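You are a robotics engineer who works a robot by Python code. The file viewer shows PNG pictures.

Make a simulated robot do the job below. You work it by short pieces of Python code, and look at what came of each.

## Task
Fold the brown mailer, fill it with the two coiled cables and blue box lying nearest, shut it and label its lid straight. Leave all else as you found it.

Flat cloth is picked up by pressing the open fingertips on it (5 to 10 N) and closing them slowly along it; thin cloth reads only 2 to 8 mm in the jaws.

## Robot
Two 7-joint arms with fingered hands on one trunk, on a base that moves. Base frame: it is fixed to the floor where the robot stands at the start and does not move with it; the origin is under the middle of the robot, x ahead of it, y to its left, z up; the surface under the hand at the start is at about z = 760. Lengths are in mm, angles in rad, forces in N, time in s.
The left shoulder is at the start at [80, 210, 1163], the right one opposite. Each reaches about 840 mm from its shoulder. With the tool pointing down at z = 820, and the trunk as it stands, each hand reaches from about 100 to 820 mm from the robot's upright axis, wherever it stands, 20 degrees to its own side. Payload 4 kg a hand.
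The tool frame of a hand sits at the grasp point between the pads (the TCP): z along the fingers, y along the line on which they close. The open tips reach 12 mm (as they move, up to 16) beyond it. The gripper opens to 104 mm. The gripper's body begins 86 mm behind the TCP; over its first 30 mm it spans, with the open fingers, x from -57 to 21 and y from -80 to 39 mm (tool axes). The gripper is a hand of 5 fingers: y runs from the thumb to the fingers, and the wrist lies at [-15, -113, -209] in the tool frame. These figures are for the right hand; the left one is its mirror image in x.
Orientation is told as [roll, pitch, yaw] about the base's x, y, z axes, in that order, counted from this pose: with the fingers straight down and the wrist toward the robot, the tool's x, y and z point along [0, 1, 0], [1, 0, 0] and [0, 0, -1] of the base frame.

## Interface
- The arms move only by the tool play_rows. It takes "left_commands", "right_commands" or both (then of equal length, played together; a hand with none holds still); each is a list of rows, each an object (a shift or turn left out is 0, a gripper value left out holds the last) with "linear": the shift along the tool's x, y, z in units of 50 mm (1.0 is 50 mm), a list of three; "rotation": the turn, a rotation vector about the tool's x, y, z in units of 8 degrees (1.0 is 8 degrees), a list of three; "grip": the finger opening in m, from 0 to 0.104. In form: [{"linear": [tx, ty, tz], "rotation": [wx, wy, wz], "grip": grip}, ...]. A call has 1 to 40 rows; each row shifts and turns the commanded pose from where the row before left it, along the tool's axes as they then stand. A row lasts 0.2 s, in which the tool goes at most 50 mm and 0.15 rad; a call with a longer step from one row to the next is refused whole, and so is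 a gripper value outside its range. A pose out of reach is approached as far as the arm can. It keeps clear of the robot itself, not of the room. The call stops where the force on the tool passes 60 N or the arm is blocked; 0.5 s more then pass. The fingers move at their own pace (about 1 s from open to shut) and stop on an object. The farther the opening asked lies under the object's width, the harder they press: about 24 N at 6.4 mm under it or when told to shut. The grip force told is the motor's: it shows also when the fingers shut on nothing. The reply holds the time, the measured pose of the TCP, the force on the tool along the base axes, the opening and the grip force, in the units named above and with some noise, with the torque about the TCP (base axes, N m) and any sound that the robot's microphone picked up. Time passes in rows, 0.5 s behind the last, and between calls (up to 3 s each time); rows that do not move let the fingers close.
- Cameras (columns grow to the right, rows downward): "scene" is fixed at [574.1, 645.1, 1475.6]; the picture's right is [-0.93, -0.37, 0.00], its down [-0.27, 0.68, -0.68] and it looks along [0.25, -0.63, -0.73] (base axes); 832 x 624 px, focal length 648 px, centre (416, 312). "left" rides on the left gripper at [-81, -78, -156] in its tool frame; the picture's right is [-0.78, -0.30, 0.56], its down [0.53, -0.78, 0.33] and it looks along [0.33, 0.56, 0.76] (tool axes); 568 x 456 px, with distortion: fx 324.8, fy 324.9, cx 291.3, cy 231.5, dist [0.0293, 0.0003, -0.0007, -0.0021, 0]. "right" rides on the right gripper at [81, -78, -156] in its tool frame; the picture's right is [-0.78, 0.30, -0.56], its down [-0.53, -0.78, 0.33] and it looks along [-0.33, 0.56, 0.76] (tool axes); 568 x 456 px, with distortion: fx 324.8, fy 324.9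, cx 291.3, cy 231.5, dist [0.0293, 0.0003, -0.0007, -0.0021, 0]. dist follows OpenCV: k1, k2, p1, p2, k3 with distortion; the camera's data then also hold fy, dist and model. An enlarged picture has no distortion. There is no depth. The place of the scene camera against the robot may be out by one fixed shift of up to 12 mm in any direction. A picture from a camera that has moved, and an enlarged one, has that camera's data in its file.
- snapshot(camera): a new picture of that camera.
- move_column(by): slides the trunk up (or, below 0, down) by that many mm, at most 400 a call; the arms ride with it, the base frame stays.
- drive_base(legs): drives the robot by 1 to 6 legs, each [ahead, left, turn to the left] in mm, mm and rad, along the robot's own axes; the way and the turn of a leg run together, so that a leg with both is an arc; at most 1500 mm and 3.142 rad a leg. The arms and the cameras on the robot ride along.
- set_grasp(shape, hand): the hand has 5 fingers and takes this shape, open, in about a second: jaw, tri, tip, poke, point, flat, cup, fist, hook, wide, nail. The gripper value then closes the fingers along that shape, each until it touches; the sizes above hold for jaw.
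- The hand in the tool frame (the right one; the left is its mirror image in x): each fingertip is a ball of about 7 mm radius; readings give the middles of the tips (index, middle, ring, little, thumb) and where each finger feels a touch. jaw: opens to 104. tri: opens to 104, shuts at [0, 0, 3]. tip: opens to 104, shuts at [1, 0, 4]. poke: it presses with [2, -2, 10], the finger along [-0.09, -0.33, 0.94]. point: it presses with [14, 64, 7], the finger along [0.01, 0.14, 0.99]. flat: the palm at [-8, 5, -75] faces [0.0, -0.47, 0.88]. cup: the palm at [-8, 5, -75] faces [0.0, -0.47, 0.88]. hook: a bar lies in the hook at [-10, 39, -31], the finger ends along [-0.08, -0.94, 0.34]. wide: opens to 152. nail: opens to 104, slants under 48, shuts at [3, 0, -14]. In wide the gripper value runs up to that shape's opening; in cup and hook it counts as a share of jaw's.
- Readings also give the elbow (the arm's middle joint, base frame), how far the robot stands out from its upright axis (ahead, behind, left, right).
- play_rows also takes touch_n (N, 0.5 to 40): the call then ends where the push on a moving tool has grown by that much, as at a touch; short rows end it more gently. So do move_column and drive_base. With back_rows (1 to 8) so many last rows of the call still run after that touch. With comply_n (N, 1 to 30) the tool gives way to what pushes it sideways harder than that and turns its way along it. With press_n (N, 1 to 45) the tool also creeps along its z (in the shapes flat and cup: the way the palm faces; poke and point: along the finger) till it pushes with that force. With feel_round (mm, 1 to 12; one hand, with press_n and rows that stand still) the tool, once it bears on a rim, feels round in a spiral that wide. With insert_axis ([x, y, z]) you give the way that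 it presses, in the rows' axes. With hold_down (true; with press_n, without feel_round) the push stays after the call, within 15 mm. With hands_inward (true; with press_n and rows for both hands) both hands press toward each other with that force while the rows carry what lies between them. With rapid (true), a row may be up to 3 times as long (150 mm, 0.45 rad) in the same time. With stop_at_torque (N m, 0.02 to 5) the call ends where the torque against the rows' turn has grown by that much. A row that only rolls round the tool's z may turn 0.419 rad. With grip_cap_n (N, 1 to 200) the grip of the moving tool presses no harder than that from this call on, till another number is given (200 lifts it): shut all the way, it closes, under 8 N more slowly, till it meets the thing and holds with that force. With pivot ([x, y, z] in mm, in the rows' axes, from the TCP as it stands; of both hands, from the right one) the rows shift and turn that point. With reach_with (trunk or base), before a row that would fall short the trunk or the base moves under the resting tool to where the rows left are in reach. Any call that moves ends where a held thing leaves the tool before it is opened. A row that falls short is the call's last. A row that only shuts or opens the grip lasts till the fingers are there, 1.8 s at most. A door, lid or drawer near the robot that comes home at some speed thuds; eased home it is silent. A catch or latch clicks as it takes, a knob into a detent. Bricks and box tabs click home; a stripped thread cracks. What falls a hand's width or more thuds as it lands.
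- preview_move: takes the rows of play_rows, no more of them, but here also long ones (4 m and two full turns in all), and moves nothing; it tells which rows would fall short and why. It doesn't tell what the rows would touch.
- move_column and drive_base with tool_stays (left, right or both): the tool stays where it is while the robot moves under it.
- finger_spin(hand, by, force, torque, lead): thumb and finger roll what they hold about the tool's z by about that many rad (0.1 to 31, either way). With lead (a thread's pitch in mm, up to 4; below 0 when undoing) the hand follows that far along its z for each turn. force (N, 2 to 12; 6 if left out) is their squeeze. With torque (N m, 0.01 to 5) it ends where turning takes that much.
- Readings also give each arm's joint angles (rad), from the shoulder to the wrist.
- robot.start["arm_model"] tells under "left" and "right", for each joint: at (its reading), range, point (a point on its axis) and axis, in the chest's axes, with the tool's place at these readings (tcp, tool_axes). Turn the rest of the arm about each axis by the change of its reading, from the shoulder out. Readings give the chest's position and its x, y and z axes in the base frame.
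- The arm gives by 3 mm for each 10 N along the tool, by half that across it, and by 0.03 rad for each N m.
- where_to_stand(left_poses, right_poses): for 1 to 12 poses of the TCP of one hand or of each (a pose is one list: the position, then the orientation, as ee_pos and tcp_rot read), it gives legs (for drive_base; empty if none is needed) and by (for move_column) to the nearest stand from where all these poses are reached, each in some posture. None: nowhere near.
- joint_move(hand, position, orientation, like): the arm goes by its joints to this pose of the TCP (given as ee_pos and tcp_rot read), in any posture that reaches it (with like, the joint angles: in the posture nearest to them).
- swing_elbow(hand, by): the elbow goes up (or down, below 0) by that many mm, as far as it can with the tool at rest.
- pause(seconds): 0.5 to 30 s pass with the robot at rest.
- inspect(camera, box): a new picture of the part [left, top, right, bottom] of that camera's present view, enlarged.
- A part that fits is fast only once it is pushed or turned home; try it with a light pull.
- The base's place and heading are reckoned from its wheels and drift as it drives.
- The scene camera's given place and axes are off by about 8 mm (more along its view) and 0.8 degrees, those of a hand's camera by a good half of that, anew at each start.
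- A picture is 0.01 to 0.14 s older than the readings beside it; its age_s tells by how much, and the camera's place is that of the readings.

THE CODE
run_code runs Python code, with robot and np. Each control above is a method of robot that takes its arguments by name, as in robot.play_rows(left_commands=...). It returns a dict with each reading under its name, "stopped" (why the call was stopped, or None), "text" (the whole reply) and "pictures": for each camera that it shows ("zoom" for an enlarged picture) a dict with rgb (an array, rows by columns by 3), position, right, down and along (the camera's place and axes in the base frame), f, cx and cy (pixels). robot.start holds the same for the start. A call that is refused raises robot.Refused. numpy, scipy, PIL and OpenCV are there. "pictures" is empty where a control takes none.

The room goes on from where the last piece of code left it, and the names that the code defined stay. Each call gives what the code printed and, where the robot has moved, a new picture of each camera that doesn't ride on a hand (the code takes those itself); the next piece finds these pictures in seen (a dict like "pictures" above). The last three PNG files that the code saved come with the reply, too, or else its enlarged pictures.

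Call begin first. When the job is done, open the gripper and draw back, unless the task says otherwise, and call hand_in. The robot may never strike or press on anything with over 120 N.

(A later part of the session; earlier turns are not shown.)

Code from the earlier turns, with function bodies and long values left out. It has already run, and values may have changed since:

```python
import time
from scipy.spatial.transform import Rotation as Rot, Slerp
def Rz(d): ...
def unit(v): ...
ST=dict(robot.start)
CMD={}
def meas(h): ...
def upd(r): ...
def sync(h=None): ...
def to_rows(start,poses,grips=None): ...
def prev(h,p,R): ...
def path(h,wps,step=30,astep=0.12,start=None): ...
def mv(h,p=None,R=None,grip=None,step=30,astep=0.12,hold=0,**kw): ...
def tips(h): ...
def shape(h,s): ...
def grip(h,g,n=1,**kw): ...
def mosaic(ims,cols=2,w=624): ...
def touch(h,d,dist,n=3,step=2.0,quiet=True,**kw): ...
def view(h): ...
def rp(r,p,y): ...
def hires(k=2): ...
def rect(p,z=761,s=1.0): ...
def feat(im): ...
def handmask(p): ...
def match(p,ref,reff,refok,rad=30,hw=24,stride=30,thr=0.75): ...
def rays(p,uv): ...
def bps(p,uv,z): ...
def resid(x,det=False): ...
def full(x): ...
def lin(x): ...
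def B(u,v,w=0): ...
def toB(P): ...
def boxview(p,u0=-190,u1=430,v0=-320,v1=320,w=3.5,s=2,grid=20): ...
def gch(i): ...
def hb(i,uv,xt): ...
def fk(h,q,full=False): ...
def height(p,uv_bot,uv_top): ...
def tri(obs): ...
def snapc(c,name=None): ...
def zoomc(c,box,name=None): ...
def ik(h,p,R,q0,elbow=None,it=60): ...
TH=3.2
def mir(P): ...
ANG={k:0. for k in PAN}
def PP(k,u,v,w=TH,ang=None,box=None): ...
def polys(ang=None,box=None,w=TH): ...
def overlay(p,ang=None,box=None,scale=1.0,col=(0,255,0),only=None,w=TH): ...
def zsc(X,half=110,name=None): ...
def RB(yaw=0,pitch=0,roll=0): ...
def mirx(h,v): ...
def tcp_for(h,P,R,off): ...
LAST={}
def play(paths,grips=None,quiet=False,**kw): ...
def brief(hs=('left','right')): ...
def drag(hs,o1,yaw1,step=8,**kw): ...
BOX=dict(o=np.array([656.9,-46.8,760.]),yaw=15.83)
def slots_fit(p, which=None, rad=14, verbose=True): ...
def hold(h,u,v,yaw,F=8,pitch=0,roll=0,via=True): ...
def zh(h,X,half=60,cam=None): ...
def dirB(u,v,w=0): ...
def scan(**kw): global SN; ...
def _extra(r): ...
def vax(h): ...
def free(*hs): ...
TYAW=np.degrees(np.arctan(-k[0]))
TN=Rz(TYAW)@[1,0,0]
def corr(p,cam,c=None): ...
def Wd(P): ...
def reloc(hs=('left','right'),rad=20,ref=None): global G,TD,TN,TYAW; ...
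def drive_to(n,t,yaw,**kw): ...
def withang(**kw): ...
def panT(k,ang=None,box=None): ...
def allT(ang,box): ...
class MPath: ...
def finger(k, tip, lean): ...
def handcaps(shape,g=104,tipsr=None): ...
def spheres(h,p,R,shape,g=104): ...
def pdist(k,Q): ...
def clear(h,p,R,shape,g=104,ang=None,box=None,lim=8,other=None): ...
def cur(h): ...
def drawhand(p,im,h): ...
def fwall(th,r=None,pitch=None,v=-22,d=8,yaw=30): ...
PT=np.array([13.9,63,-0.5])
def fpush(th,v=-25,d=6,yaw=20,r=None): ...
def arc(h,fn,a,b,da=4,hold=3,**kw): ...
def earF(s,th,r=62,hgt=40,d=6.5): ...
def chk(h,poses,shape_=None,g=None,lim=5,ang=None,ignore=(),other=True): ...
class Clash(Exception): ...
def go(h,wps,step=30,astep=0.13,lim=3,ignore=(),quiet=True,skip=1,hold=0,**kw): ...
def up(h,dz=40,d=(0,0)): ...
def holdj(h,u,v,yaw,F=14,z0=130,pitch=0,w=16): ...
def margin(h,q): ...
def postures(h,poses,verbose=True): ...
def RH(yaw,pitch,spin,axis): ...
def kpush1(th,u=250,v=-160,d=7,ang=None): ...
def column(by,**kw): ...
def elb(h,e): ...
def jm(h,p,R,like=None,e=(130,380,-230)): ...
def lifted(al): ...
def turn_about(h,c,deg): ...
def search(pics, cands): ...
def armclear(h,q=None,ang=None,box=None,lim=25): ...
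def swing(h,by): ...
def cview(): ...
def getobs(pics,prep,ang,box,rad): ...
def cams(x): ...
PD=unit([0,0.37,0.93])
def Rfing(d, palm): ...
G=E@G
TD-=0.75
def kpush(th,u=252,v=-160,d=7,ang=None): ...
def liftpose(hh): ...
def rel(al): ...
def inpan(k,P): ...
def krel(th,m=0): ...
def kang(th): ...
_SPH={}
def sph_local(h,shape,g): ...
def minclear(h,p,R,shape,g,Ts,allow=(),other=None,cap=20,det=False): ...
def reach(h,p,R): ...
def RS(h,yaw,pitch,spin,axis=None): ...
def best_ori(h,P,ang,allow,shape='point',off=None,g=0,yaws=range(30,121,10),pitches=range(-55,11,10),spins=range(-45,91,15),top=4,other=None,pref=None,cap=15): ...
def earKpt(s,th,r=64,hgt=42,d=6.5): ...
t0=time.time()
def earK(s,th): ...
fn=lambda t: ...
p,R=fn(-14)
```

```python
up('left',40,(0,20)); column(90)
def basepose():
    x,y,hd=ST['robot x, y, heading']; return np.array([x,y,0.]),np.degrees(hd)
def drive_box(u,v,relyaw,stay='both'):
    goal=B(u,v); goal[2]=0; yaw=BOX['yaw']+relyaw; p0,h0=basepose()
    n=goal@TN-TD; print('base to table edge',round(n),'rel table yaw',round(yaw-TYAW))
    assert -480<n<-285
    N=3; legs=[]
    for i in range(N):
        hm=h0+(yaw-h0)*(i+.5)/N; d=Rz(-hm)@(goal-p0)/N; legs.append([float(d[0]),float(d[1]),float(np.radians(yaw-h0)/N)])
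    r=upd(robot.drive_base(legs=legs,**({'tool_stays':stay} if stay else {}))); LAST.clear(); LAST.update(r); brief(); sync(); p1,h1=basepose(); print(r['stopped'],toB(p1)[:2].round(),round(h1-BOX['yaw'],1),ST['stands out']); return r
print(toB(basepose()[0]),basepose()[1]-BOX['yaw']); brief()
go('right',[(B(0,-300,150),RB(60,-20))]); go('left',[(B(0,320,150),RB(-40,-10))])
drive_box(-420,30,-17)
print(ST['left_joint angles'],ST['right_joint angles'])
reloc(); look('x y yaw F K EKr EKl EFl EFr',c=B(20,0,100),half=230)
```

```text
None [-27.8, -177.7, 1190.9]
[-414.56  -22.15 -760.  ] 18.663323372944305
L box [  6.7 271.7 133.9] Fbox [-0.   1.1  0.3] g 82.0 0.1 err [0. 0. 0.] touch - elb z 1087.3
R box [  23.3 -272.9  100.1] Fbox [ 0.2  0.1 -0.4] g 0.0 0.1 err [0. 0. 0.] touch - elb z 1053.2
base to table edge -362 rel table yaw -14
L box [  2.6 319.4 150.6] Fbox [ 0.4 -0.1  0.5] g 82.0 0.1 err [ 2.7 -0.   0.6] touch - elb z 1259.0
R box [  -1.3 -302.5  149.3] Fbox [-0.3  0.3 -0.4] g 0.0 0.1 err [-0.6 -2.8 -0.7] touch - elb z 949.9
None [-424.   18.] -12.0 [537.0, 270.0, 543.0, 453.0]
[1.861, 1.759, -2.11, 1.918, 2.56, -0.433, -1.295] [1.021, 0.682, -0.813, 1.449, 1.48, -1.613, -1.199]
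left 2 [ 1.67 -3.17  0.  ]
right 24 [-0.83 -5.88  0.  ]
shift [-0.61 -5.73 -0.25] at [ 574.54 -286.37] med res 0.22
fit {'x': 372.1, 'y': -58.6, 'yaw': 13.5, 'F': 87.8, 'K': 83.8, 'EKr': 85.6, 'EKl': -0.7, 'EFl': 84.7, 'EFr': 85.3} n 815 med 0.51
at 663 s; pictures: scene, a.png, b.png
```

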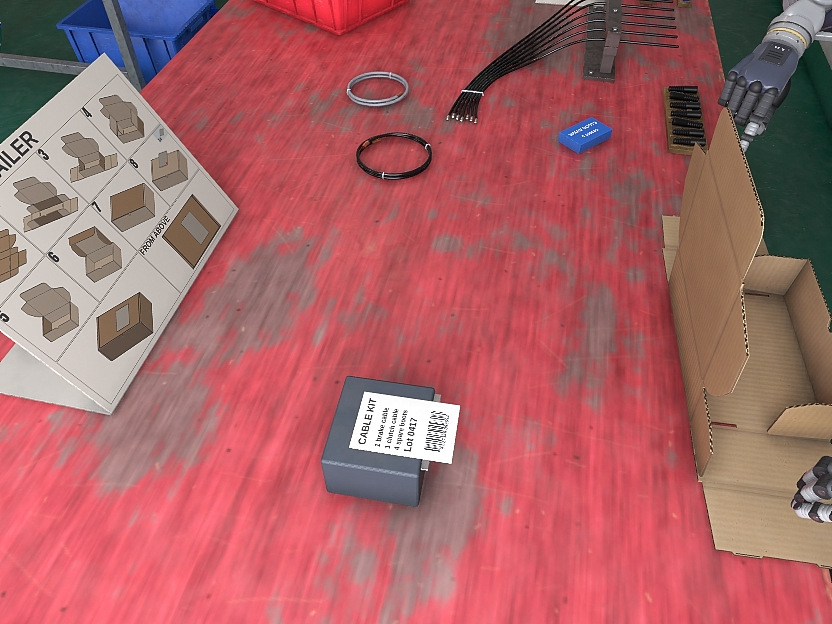

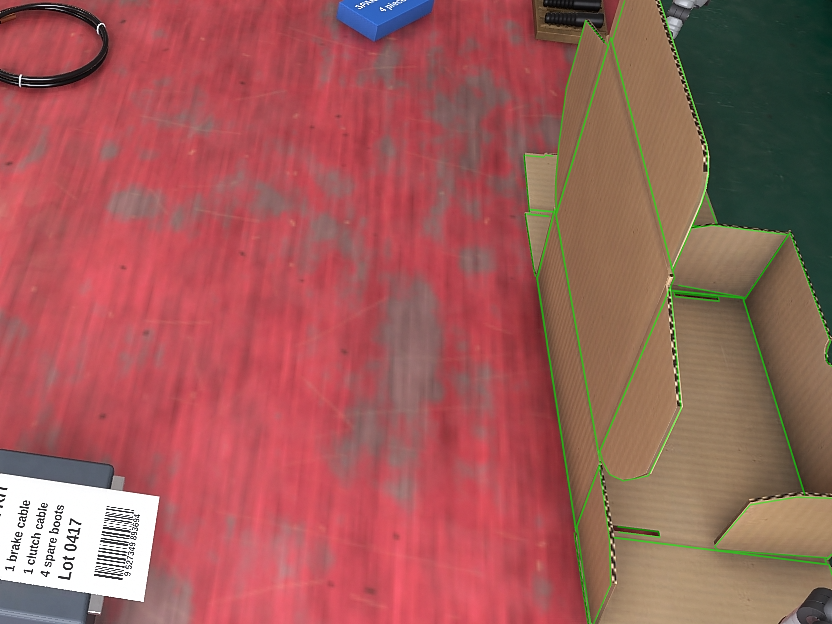

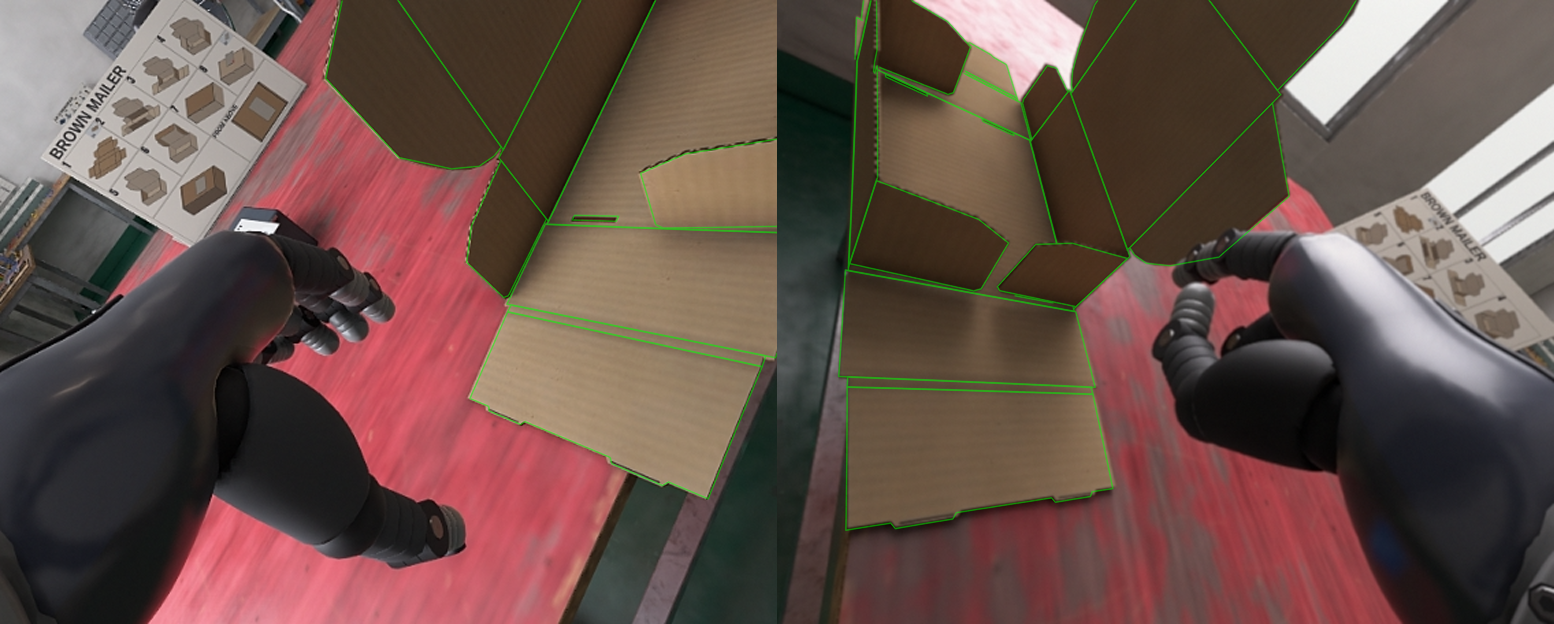

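```python
shape('right','jaw'); shape('left','point')
fn=lambda t:earK(1,t)
print([round(reach('left',*fn(t))) for t in (-14,0,40,90,124)], clear('right',B(-5,-35,13),RB(80),'jaw',104,lim=15))
go('left',[(B(20,340,240),RB(-60,-20))]); go('right',[(B(-10,-280,240),RB(70,-10))])
column(-80)
print([round(reach('left',*fn(t))) for t in (-14,0,40,90,124)])
p,R=fn(-14); po=postures('left',[(p+dirB(-10,60,130),R),(p,R)]+[fn(t) for t in (30,60,124)]); print(ST['left_joint angles'])
```

```text
[635, 624, 538, 498, 490] {'mD-floor': -1, 'iD-floor': -1, 'tD-floor': -1, 'mD-table': 2, 'iD-table': 2, 'tD-table': 2, 'rD-floor': 3, 'rD-table': 6}
Traceback (most recent call last):
  File "code79", line 5, in <module>
    go('left',[(B(20,340,240),RB(-60,-20))]); go('right',[(B(-10,-280,240),RB(70,-10))])
    ~~^^^^^^^^^^^^^^^^^^^^^^^^^^^^^^^^^^^^^^
  File "code43", line 15, in go
    if not t.startswith('every row is in reach'): raise Clash(t)
                                                  ^^^^^^^^^^^^^^
Clash: left hand would fall short: row 1, 2, 3, 4 (row 1: the arm would meet the robot's body; short by 4.0 mm and 0.017 rad; another posture of the arm reaches the last pose; with reach_with the robot looks for a place from which the rows are in reach)
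left fingertips at the last pose, as now bent (base frame): [[344.0, 221.0, 1023.0], [301.0, 301.0, 1049.0], [309.0, 315.0, 1050.0], [318.0, 324.0, 1054.0], [313.0, 248.0, 1036.0]]
at 665 s; pictures: scene
```

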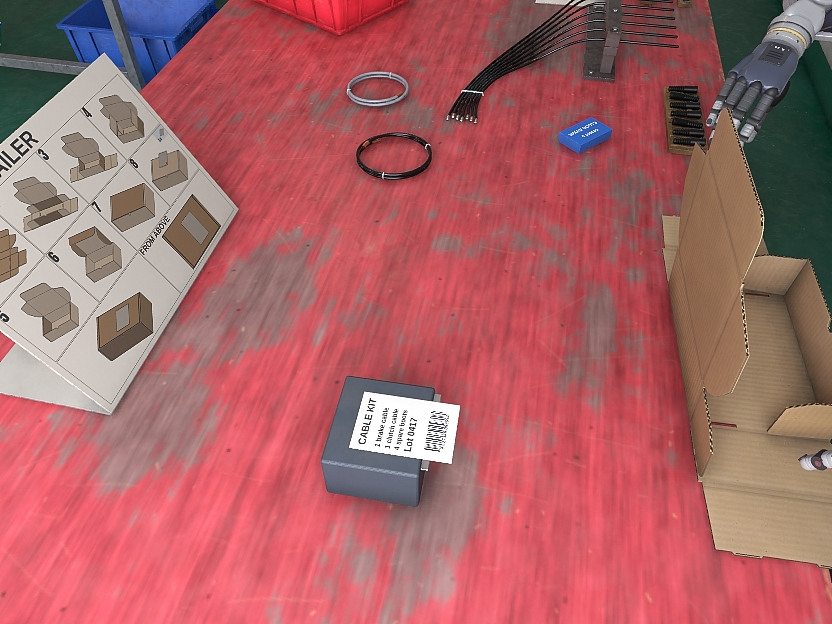

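```python
swing('left',-220)
go('left',[(B(20,340,240),RB(-60,-20))]); go('right',[(B(-10,-280,240),RB(70,-10))])
column(-95)
print([round(reach('left',*fn(t))) for t in (-14,0,40,90,124)])
p,R=fn(-14); po=postures('left',[(p+dirB(-10,60,130),R),(p,R)]+[fn(t) for t in (30,60,124)]); print(ST['left_joint angles'])
```

```text
None [-79.0, 348.8, 1260.7] [1.861, 1.759, -2.11, 1.916, 2.557, -0.433, -1.293]
Traceback (most recent call last):
  File "code80", line 3, in <module>
    go('left',[(B(20,340,240),RB(-60,-20))]); go('right',[(B(-10,-280,240),RB(70,-10))])
    ~~^^^^^^^^^^^^^^^^^^^^^^^^^^^^^^^^^^^^^^
  File "code43", line 15, in go
    if not t.startswith('every row is in reach'): raise Clash(t)
                                                  ^^^^^^^^^^^^^^
Clash: left hand would fall short: row 1, 2, 3, 4 (row 1: the arm would meet the robot's body; short by 4.0 mm and 0.017 rad; another posture of the arm reaches the last pose; with reach_with the robot looks for a place from which the rows are in reach)
left fingertips at the last pose, as now bent (base frame): [[342.0, 223.0, 1021.0], [300.0, 302.0, 1052.0], [308.0, 315.0, 1054.0], [316.0, 325.0, 1059.0], [312.0, 249.0, 1035.0]]
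at 666 s; pictures: scene
```

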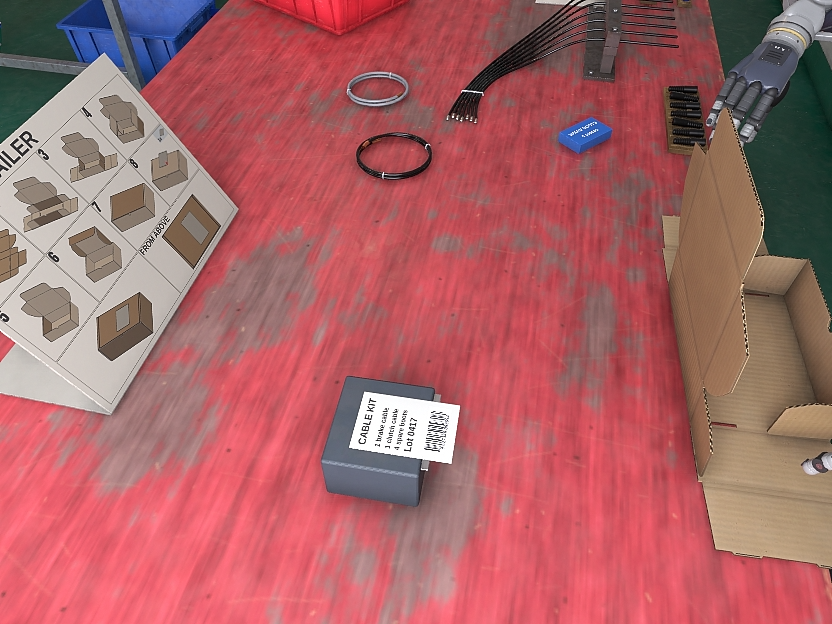

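```python
def jpath_check(h,q1,n=20):
    q0=np.array(ST[h+'_joint angles']); P=[fk(h,q0+(q1-q0)*f) for f in np.linspace(0,1,n)]
    return chk(h,P,lim=40,other=True),min(p[2] for p,R in P)-760,np.min([toB(p) for p,R in P],0).round(),np.max([toB(p) for p,R in P],0).round()
for tgt,R in [(B(120,340,160),RB(-40,-10)),(B(100,330,170),RB(-30,0)),(B(150,360,180),RB(-70,-20))]:
    print(robot.preview_move(left_commands=to_rows(CMD['left'],path('left',[(tgt,R)])))['text'][:160])
tgt,Rt=B(90,380,230),RB(-70,-25)
for o in postures('left',[(tgt,Rt)]+[(p_+[0,0,95],R_) for p_,R_ in [fn(t) for t in (-14,30,60,124)]]):
    print(o[1],jpath_check('left',o[1]))
```

```text
every row is in reach
left fingertips at the last pose, as now bent (base frame): [[458.0, 259.0, 930.0], [398.0, 316.0, 975.0], [401.0, 331.0, 979.0], [406.0, 
left hand would fall short: row 1 (row 1: the arm would meet the robot's body; short by 6.0 mm and 0.017 rad; another posture of the arm reaches the last pose; 
every row is in reach
left fingertips at the last pose, as now bent (base frame): [[454.0, 268.0, 961.0], [427.0, 353.0, 991.0], [437.0, 365.0, 994.0], [446.0, 
0.11 [ 1.54  1.49 -1.68  1.07  2.65 -1.43 -1.65] 0.0 [ 65. 510. -21.] 1059
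0.08 [ 1.5   1.19 -1.15  1.07 -1.02  1.64  1.71] 0.0 [  79.  486. -118.] 948
0.08 [ 1.49  1.18 -1.13  1.07  2.1  -1.65 -1.42] 0.0 [  81.  485. -122.] 945
0.07 [ 1.54  1.32 -1.39  1.07 -0.8   1.54  1.63] 0.2 [ 67. 500. -78.] 1003
0.02 [ 1.52  1.59 -1.85  1.07  2.83 -1.39 -1.74] 0.1 [ 72. 510.  12.] 1089
0.02 [ 1.21  0.94 -0.41  1.07 -1.6   1.98  1.8 ] 0.1 [ 151.  431. -190.] 914
[ 1.54  1.49 -1.68  1.07  2.65 -1.43 -1.65] ({}, np.float64(150.76102406795258), array([  1., 324., 151.]), array([ 90., 380., 230.]))
[ 1.5   1.19 -1.15  1.07 -1.02  1.64  1.71] ({}, np.float64(150.76102406795258), array([  1., 324., 151.]), array([223., 431., 453.]))
[ 1.49  1.18 -1.13  1.07  2.1  -1.65 -1.42] ({}, np.float64(150.76102406795258), array([  1., 323., 151.]), array([103., 380., 237.]))
[ 1.54  1.32 -1.39  1.07 -0.8   1.54  1.63] ({}, np.float64(150.76102406795258), array([  1., 324., 151.]), array([220., 446., 412.]))
[ 1.52  1.59 -1.85  1.07  2.83 -1.39 -1.74] ({}, np.float64(150.76102406795258), array([  1., 324., 151.]), array([ 90., 380., 230.]))
[ 1.21  0.94 -0.41  1.07 -1.6   1.98  1.8 ] ({}, np.float64(150.76102406795258), array([  1., 286., 151.]), array([231., 385., 581.]))
[ 1.22  0.94 -0.41  1.07  1.54 -1.98 -1.34] ({}, np.float64(150.76102406795258), array([  1., 297., 151.]), array([139., 380., 297.]))
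at 666 s; pictures: scene
```

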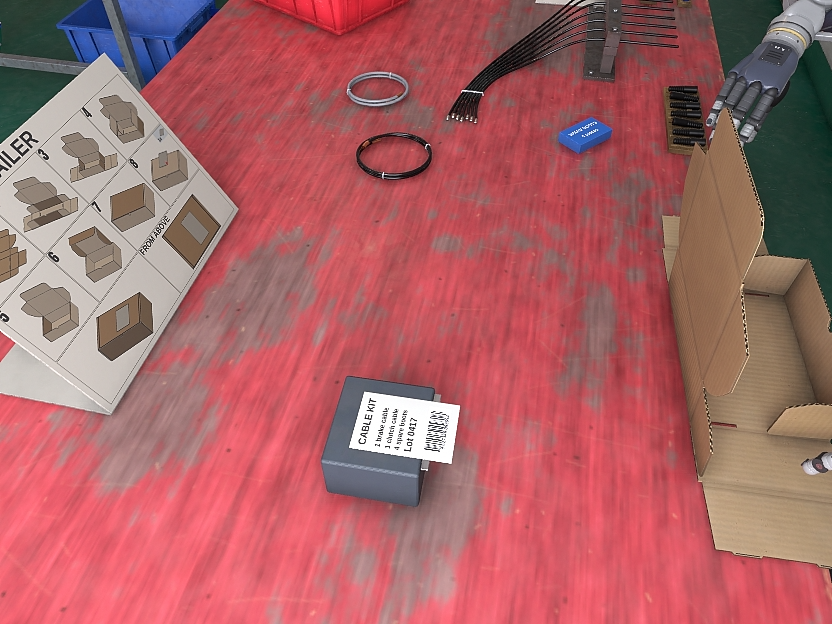

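```python
jm('left',tgt,Rt,like=[1.49,1.18,-1.13,1.07,2.1,-1.65,-1.42])
go('right',[(B(-10,-280,240),RB(70,-10))])
column(-95)
print([round(reach('left',*fn(t))) for t in (-14,0,40,90,124)])
go('right',[(B(-10,-200,150),RB(80)),(B(-5,-35,130),RB(80))])
holdj('right',-5,-35,80,F=12,z0=None)
p,R=fn(-12)
go('left',[(p+dirB(-10,50,50),R),(p+dirB(0,40,0),R),(p,R)],quiet=False); free('left'); print(ST['left_elbow'],armclear('left'))
print(robot.preview_move(left_commands=to_rows(CMD['left'],[fn(t) for t in np.linspace(-10,125,25)]))['text'][:200])
print(chk('left',[fn(t) for t in range(0,130,20)],ignore=('-EKl',),lim=10))
look('x y yaw K EKl',c=B(20,0,100),half=230)
```

```text
L box [ 90.  378.6 230.7] Fbox [-0.   0.7 -0.3] g 95.8 0.0 err [ 0.3 -1.3  0.7] touch - elb z 1070.1
  q [1.501, 1.18, -1.129, 1.084, 2.103, -1.651, -1.422]
None [-43.3, -134.3, 1098.4]
[592, 580, 488, 444, 435]
  STOP: stopped in row 9 (right hand): the force on the tool changed by as much as was asked; the 
R box [ -3.2 -36.   12.5] Fbox [-1.5 -1.4 10.4] g 95.9 0.0 err [0. 0. 0.] touch mt elb z 883.8
Traceback (most recent call last):
  File "code82", line 9, in <module>
    go('left',[(p+dirB(-10,50,50),R),(p+dirB(0,40,0),R),(p,R)],quiet=False); free('left'); print(ST['left_elbow'],armclear('left'))
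    ~~^^^^^^^^^^^^^^^^^^^^^^^^^^^^^^^^^^^^^^^^^^^^^^^^^^^^^^^^^^^^^^^^^^^^^
  File "code43", line 15, in go
    if not t.startswith('every row is in reach'): raise Clash(t)
                                                  ^^^^^^^^^^^^^^
Clash: left hand would fall short: row 7 (row 7: joint 5, 6 at its end (1 is at the shoulder); short by 18.0 mm and 0.0 rad; another posture of the arm reaches the last pose; with reach_with the robot looks for a place from which the rows are in reach)
left fingertips at the last pose, as now bent (base frame): [[434.0, 146.0, 799.0], [452.0, 239.0, 803.0], [467.0, 245.0, 803.0], [479.0, 248.0, 804.0], [428.0, 188.0, 804.0]]
at 682 s; pictures: scene
```

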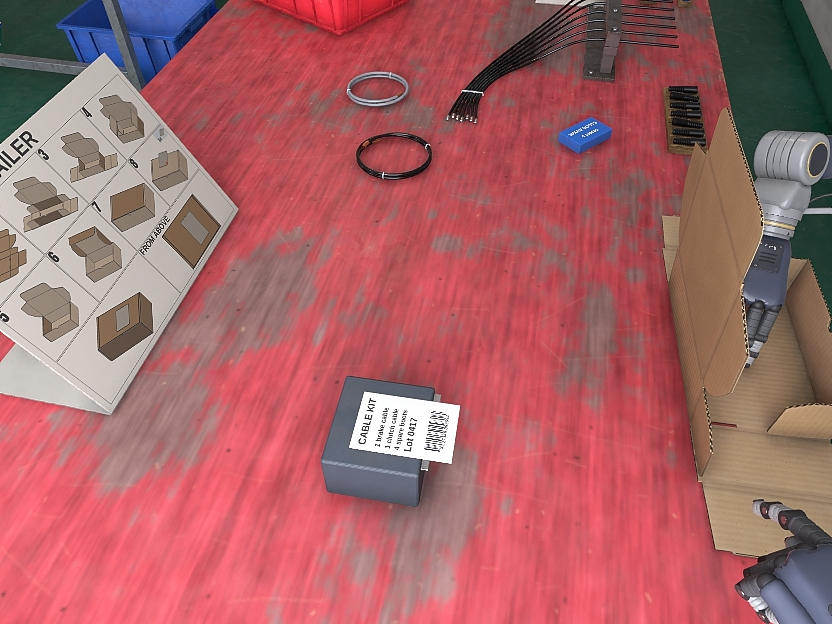

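```python
def earK(s,th):
    h='left' if s>0 else 'right'; P,a,k=earKpt(s,th); R=RS(h,np.interp(th,[0,40,125],[97,88,90]),-35,13); return tcp_for(h,P,R,PT),R
p,R=fn(-12)
for th in (0,20,40): print(th,clear('left',*fn(th),'point',0,withang(EKl=th),lim=12))
go('left',[(p+dirB(-5,40,40),R),(p+dirB(0,30,0),R),(p,R)],quiet=False); free('left'); print(ST['left_elbow'],armclear('left'),ST['left_joint angles'])
print(robot.preview_move(left_commands=to_rows(CMD['left'],[fn(t) for t in np.linspace(-10,125,25)]))['text'][:200])
look('x y yaw K EKl',c=B(20,0,100),half=230)
```

```text
0 {'iM-EKl': -2, 'iD-EKl': -1, 'iP-EKl': 12}
20 {'iD-EKl': -1, 'iM-EKl': 2}
40 {'iD-EKl': -1, 'iM-EKl': 6}
L box [114.4 237.6   3.7] Fbox [-0.6  0.2  0.6] g 95.8 0.0 err [-1.5  0.1  0.5] touch - elb z 936.2
[138.0, 303.8, 932.2] {} [1.009, 1.014, -1.208, 0.623, 2.152, -1.733, -1.703]
every row is in reach
left fingertips at the last pose, as now bent (base frame): [[380.0, 40.0, 808.0], [371.0, 134.0, 812.0], [384.0, 144.0, 811.0], [395.0, 150.0, 812.0], [362.0, 78.0, 813.0]]
fit {'x': 372.1, 'y': -58.7, 'yaw': 13.5, 'K': 83.7, 'EKl': 0.9} n 660 med 0.51
at 687 s; pictures: scene, a.png, b.png
```

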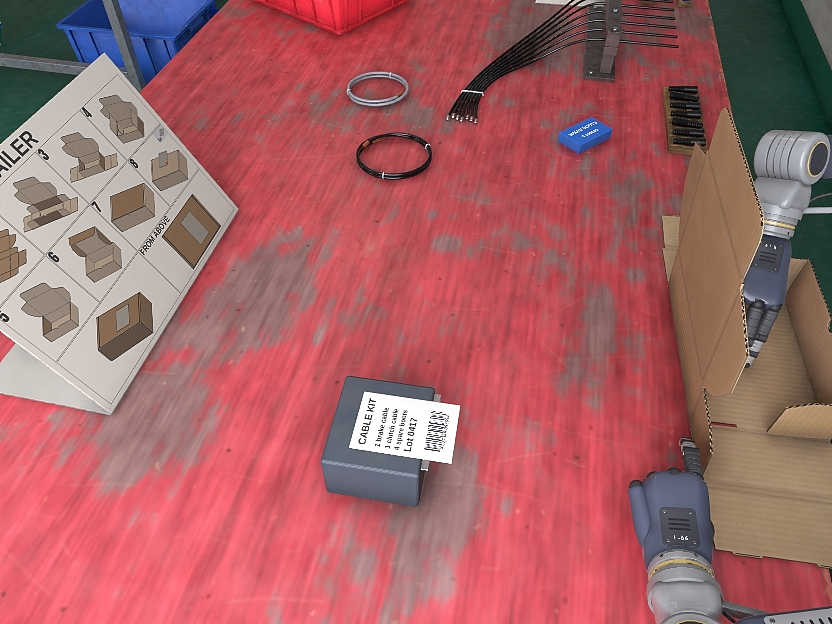

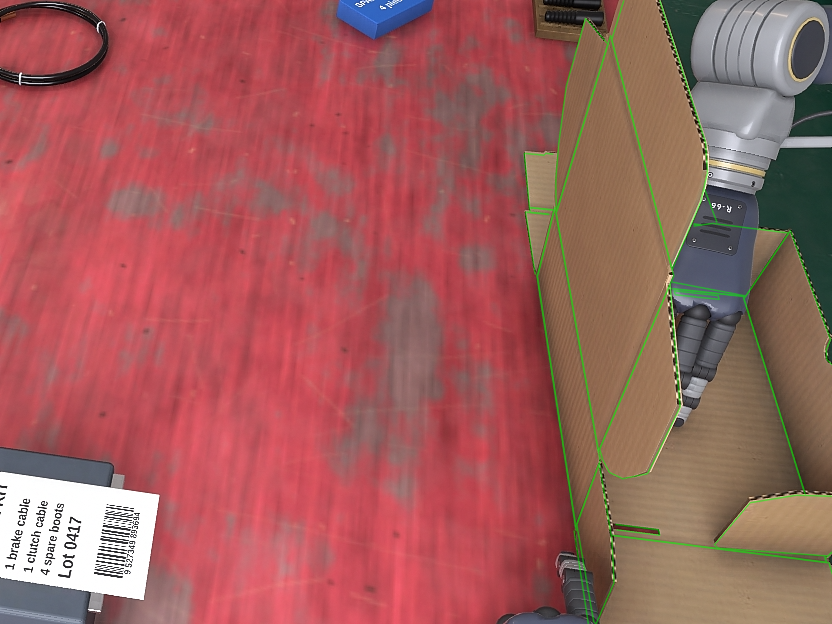

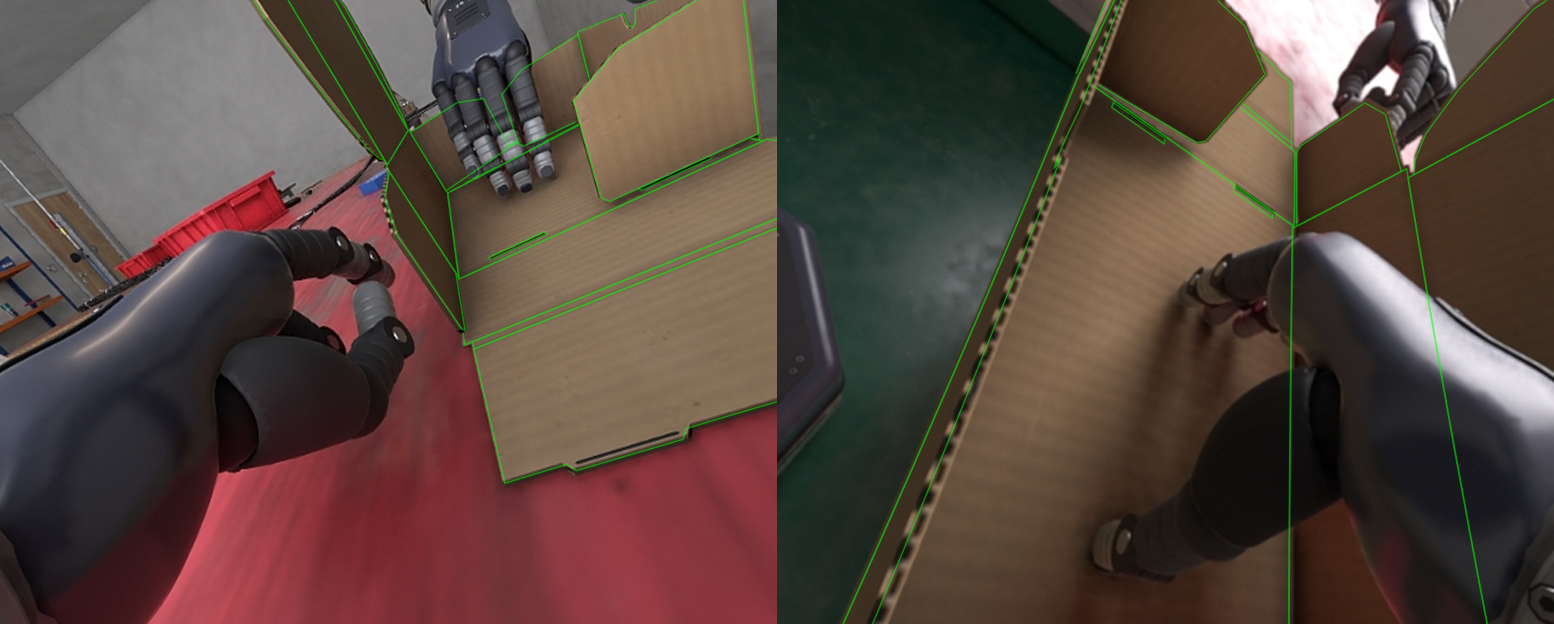

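```python
arc('left',fn,-12,90,da=6); arc('left',fn,90,125,da=5,hold=4)
arc('left',fn,125,62,da=8); ANG['EKl']=86
look('x y yaw K EKl',c=B(20,0,100),half=230)
def edge_u(v): return (TD-B(0,v)@TN)/(dirB(1,0)@TN)
print('table edge u at v=260,0,-260',edge_u(260),edge_u(0),edge_u(-260))
def sang(s,t):
    # t: direction of the inner wall from flat (deg)
    n='l' if s>0 else 'r'; S=np.interp(t,[0,55,118,200],[0,33,90,90]); return withang(**{'S'+n:S,'P'+n:(t-S)/2,'I'+n:(t-S)/2})
def spt(s,t,u=-62,r=62,d=6.5): n='l' if s>0 else 'r'; a=sang(s,t); return PP('I'+n,u,s*(212.5+r),-d,a),a,'I'+n
for t in [0,20,50,90,120,150,180,195]:
    P,a,k=spt(1,t); print(t,toB(P).round(),best_ori('left',P,a,[('iD',k),('iM',k)],yaws=range(-10,51,15),pitches=range(-65,-10,10),spins=range(-60,61,20),pref=(20,-45,0),top=3,other=spheres(*cur('right'))))
```

```text
L box [ 23.8 183.4  12. ] Fbox [-0.2  0.7  0. ] g 95.8 0.0 err [ 0.1 -1.4 -0.5] touch i elb z 869.3
L box [ 31.  146.3   9.2] Fbox [-0.2  1.   0.1] g 95.8 0.1 err [-0.6 -0.4 -2.5] touch i elb z 869.6
L box [ 34.1 212.5  10.6] Fbox [ 0.2  0.  -0. ] g 0.0 0.1 err [-0.3 -1.5 -0.6] touch - elb z 879.6
fit {'x': 371.8, 'y': -59.3, 'yaw': 13.5, 'K': 86.5, 'EKl': 88.2} n 620 med 0.52
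table edge u at v=260,0,-260 -42.89387564835471 -59.00066209166642 -75.10744853497825
0 [-62. 274.  -6.] [(12.1, 5, -45, 0, 'iD-table'), (12.1, 5, -55, 0, 'iD-table'), (12.0, 5, -35, 0, 'iP-Il')]
20 [-62. 272.  33.] [(15.0, 20, -65, 0, ''), (15.0, 5, -65, 0, ''), (15.0, 20, -65, -20, '')]
50 [-62. 247.  87.] [(15.0, 20, -55, 0, ''), (15.0, 35, -55, 0, ''), (15.0, 20, -65, 0, '')]
90 [-62. 171. 141.] [(15.0, 20, -45, 0, ''), (15.0, 20, -55, 0, ''), (15.0, 20, -35, 0, '')]
120 [-62. 102. 144.] [(15.0, 20, -45, 0, ''), (15.0, 20, -35, 0, ''), (15.0, 35, -45, 0, '')]
150 [-62.  75. 124.] [(15.0, 20, -35, 0, ''), (15.0, 5, -35, 0, ''), (14.5, 20, -45, 0, 'tD-Il')]
180 [-62.  61.  93.] [(15.0, 20, -15, 0, ''), (15.0, 5, -15, 0, ''), (14.8, 20, -25, -20, 'iM-F')]
195 [-62.  60.  76.] [(9.3, 50, -15, -60, 'tD-Il'), (7.7, 35, -15, -60, 'tD-F'), (6.6, 50, -15, -40, 'tD-F')]
at 700 s; pictures: scene, a.png, b.png
```

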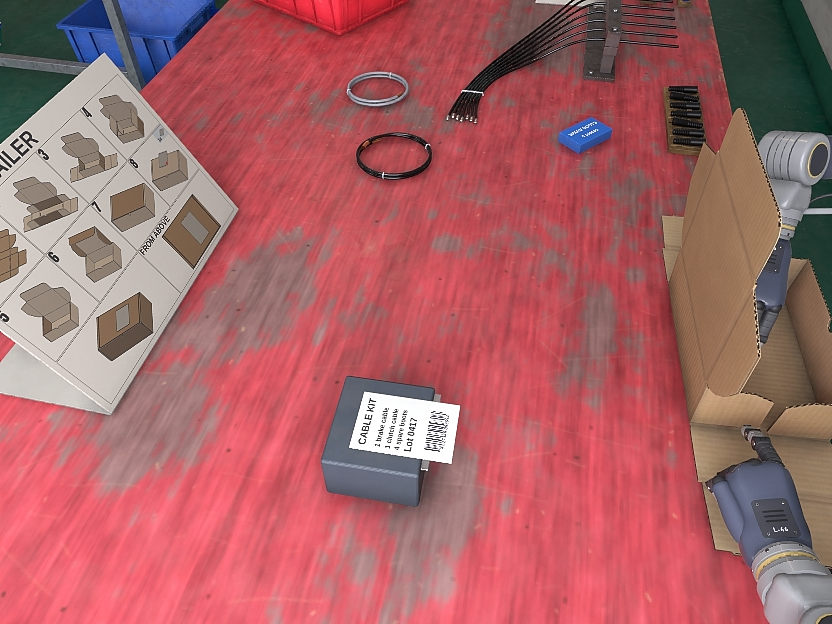

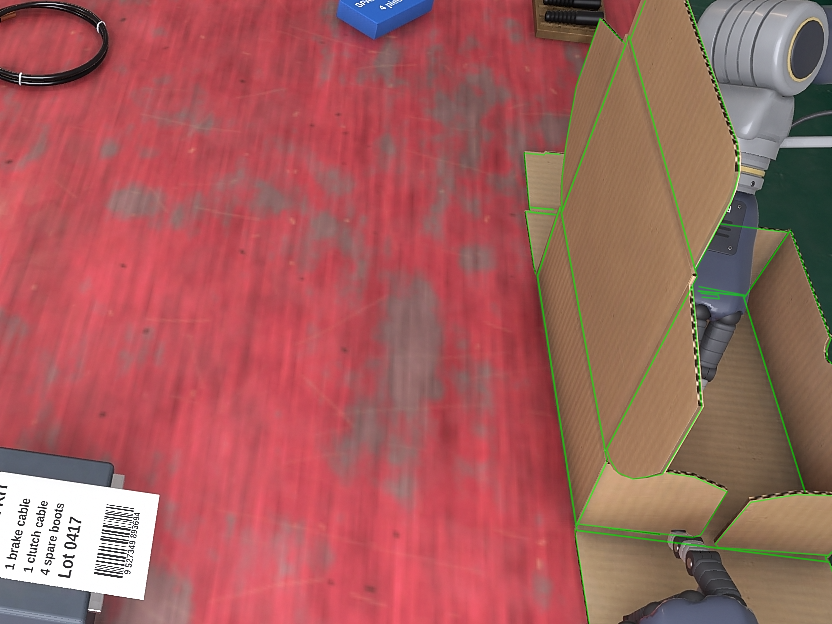

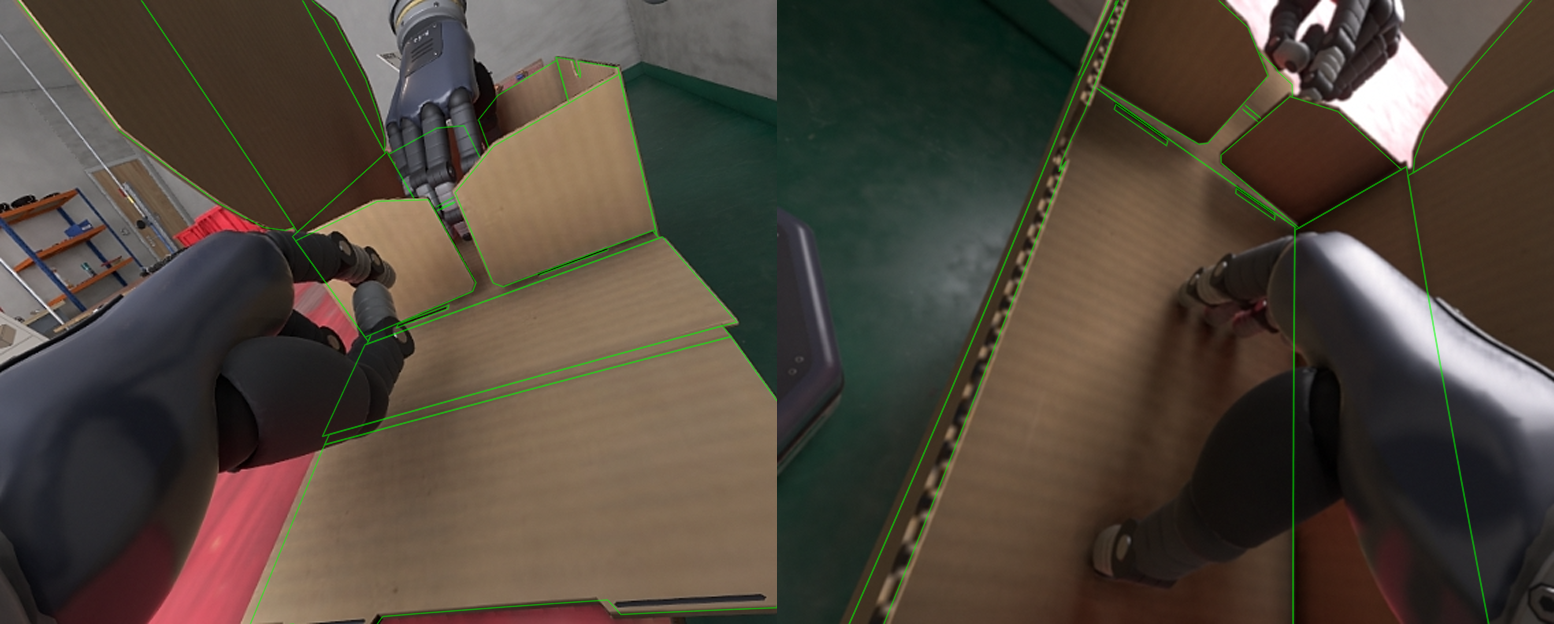

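```python
up('left',0,(-5,70)); go('left',[(B(0,330,130),RB(-50,-25))])
up('right',115)
column(50)
drive_box(-480,0,2)
print(ST['left_joint angles'],ST['right_joint angles'])
reloc(); look('x y yaw F K EKr EKl EFl EFr',c=B(20,0,100),half=230)
def spush(s,t,**kw):
    h='left' if s>0 else 'right'; P,a,k=spt(s,t,**kw)
    R=RS(h,np.interp(t,[0,30,190],[6,12,18]),np.interp(t,[0,20,90,150,185],[-54,-58,-48,-32,-16]),0); return tcp_for(h,P,R,PT),R
fn=lambda t:spush(1,t)
for t in (0,10,20,50,90,120,150,185): print(t,clear('left',*fn(t),'point',0,sang(1,t),lim=10))
p,R=fn(-4); po=postures('left',[(p+dirB(-40,0,100),R),(p+dirB(-40,0,0),R),(p,R)]+[fn(t) for t in (30,60,90,120,150,185)])
```

```text
None [-41.7, -136.3, 1147.5]
base to table edge -420 rel table yaw 6
L box [ -0.9 331.3 178.8] Fbox [-0.1 -0.4  0.9] g 0.0 0.1 err [-1.4 -0.1  2.3] touch - elb z 940.6
R box [ -3.1 -31.5 172. ] Fbox [ 0.6 -1.3  0.2] g 95.9 0.1 err [-0.8  0.8  0. ] touch - elb z 974.5
None [-479.   -1.] 2.4 [543.0, 270.0, 530.0, 418.0]
[1.302, 0.85, -0.927, 1.524, 1.669, -1.428, -0.983] [0.508, 1.004, -0.941, 1.606, 1.285, -1.567, -0.534]
left 7 [-3.36  3.6   0.  ]
right 0 None
too few
fit {'x': 371.3, 'y': -57.3, 'yaw': 13.7, 'F': 87.4, 'K': 86.4, 'EKr': 86.8, 'EKl': 89.7, 'EFl': 86.0, 'EFr': 87.9} n 822 med 0.52
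0 {'iM-Il': -4, 'iD-Il': -2}
10 {'iM-Il': -3, 'iD-Il': -1}
20 {'iM-Il': -2, 'iD-Il': -1}
50 {'iM-Il': -1, 'iD-Il': -1}
90 {'iD-Il': -1, 'iM-Il': 2}
120 {'iD-Il': -1, 'iM-Il': 4}
150 {'iD-Il': -1, 'iM-Il': 6}
185 {'iD-Il': -1, 'iM-Il': 9}
0.25 [-0.04 -0.72  0.46  1.8   2.45 -0.73 -2.25] 0.2 [-133.  209. -214.] 874
0.25 [-0.38 -0.84  0.49  1.8  -0.16  0.62  0.49] 0.3 [-145.  288. -187.] 875
0.25 [-0.49 -0.89  0.49  1.8   0.05  0.61  0.33] 0.2 [-142.  316. -176.] 873
0.17 [-0.68 -0.97  0.46  1.8   0.41  0.65  0.05] 0.2 [-128.  364. -156.] 873
0.14 [ 1.5  -0.53 -0.13  1.8   1.54 -1.51 -1.88] 0.1 [  62.   42. -248.] 876
0.02 [ 1.84 -0.57 -0.28  1.79  1.39 -1.69 -1.89] 0.1 [ 119.   37. -242.] 882
at 716 s; pictures: scene, a.png, b.png
```

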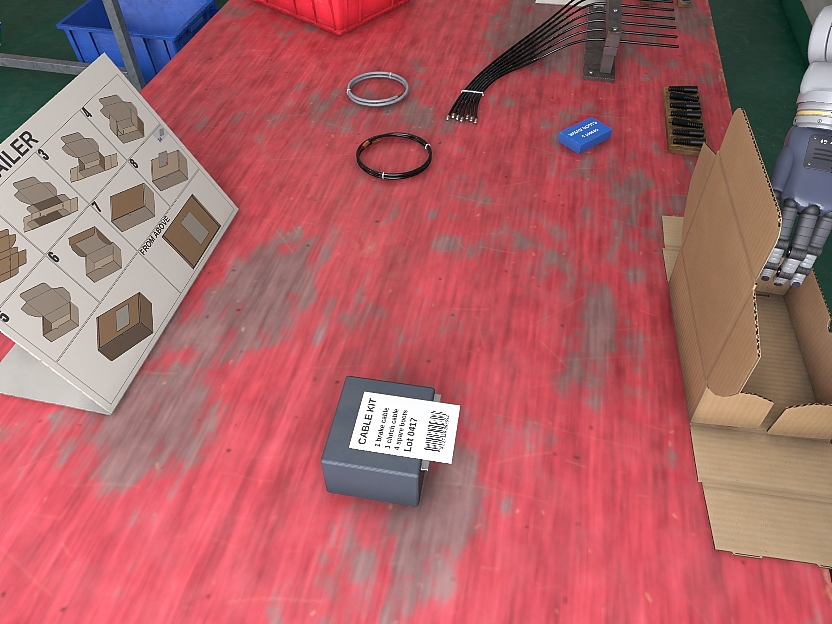

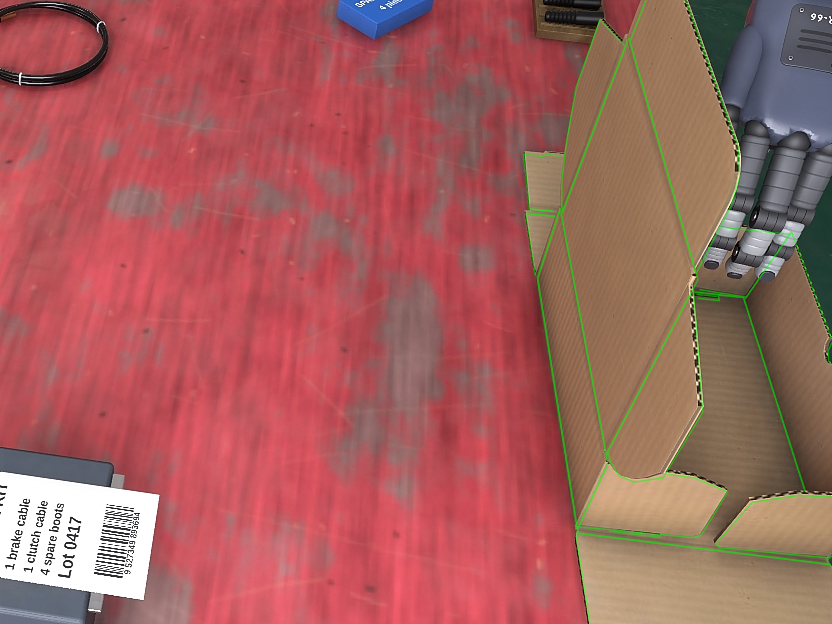

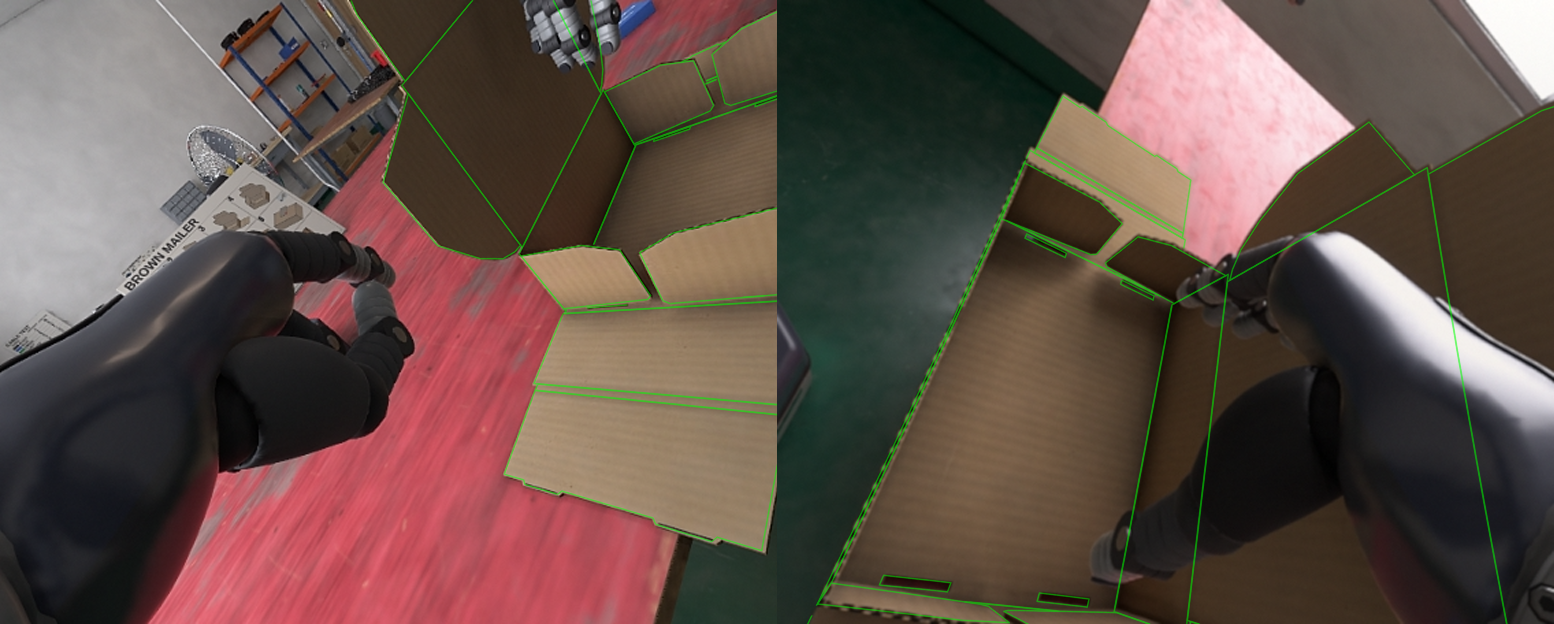

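```python
def shiftG(c,d,dyaw):
    global G,TN,TD,TYAW
    E=np.eye(4); E[:3,:3]=Rz(dyaw); E[:3,3]=c+d-Rz(dyaw)@c; G=E@G
    P=E[:3,:3]@(TN*TD)+E[:3,3]; TN=E[:3,:3]@TN; TD=P@TN; TYAW+=dyaw
def reloc_box():
    ps=look(save_=False,c=B(20,0,80),half=230)
    a=fit(ps[:1],'x y yaw',apply=False,verbose=False,rads=(8,5,3)); b=fit(ps[1:],'x y yaw',apply=True,verbose=False,rads=(8,5,3))
    shiftG(np.array([a[0],a[1],0]),np.array([*(b-a)[:2],0]),(b-a)[2]*0.5); print('scene shift',b-a,'box',b)
reloc_box()
grip('right',64,quiet=True)
holdj('right',-5,-55,80,F=14,z0=130)
p,R=fn(-3)
W=[(B(-120,340,120),RB(-20,-40)),(p+dirB(-45,0,60),R),(p+dirB(-40,0,0),R)]
try: go('left',W,quiet=False)
except Clash as e: print(e)
print(ST['left_joint angles'],ST['left_elbow'])
```

```text
scene shift [-1.73  2.24  0.2 ] box [370.45 -56.59  13.69]
  STOP: stopped in row 8 (right hand): the force on the tool changed by as much as was asked; the 
R box [ -3.8 -54.4  14.3] Fbox [-1.3 -0.7 13.2] g 65.9 7.8 err [0. 0. 0.] touch imt elb z 908.6
L box [-138.9  291.3  -61.3] Fbox [ 0.1 -0.9 -0.2] g 0.0 0.1 err [-1.8 -0.8 -0.1] touch - elb z 880.3
[1.515, -0.408, -0.126, 1.382, 1.562, -1.529, -2.164] [-49.1, -83.8, 880.3]
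at 732 s; pictures: scene, 819_zoom.png
```

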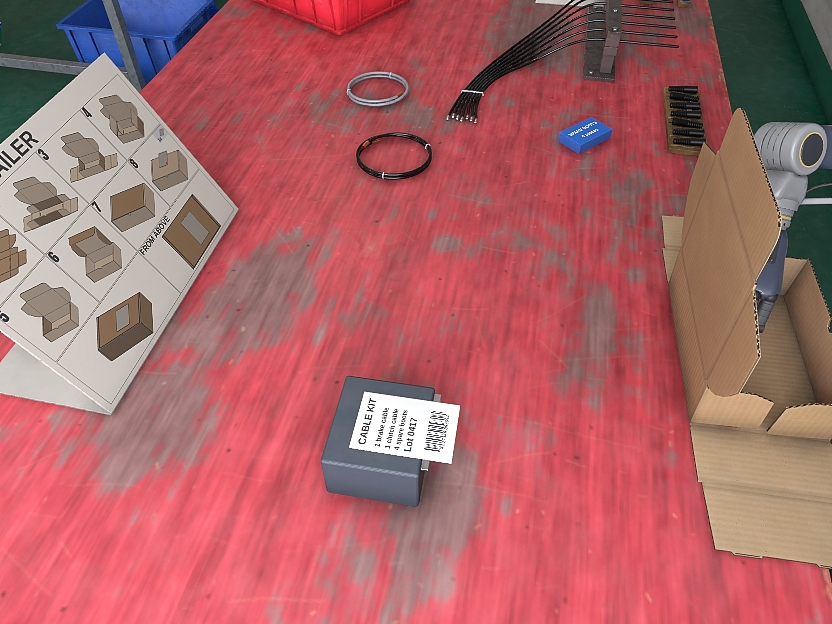

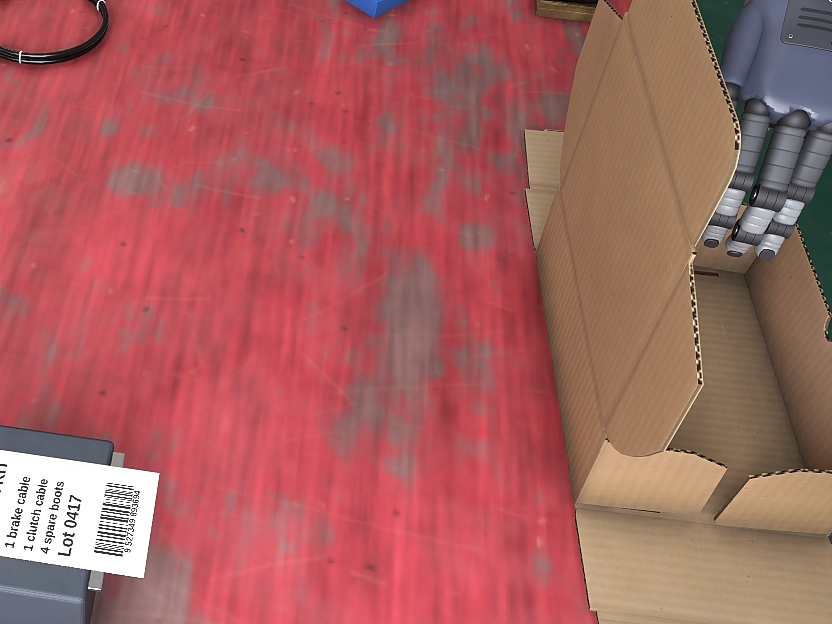

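```python
free('left')
P=path('left',[(p,R)])+[fn(t) for t in np.linspace(0,185,36)]
print(robot.preview_move(left_commands=to_rows(CMD['left'],P[:40]))['text'][:300])
mv('left',p,R,step=8,hold=2,touch_n=3); print(toB(tips('left')[0]),edge_u(274))
look('x y yaw',c=B(20,0,80),half=230)
```

```text
left hand would fall short: row 34, 35, 36 (row 34: the arm would meet the robot's body; short by 4.0 mm and 0.035 rad; another posture of the arm reaches the last pose; with reach_with the robot looks for a place from which the rows are in reach)
left fingertips at the last pose, as now bent (base 
L box [-98.5 291.2 -60.5] Fbox [-0.5 -0.2 -0. ] g 96.0 0.0 err [-1.3 -0.8  0.7] touch - elb z 874.6
[-63.86 273.38 -10.05] -42.2482760524828
fit {'x': 370.2, 'y': -56.2, 'yaw': 13.8} n 505 med 0.58
at 735 s; pictures: scene, a.png, b.png
```

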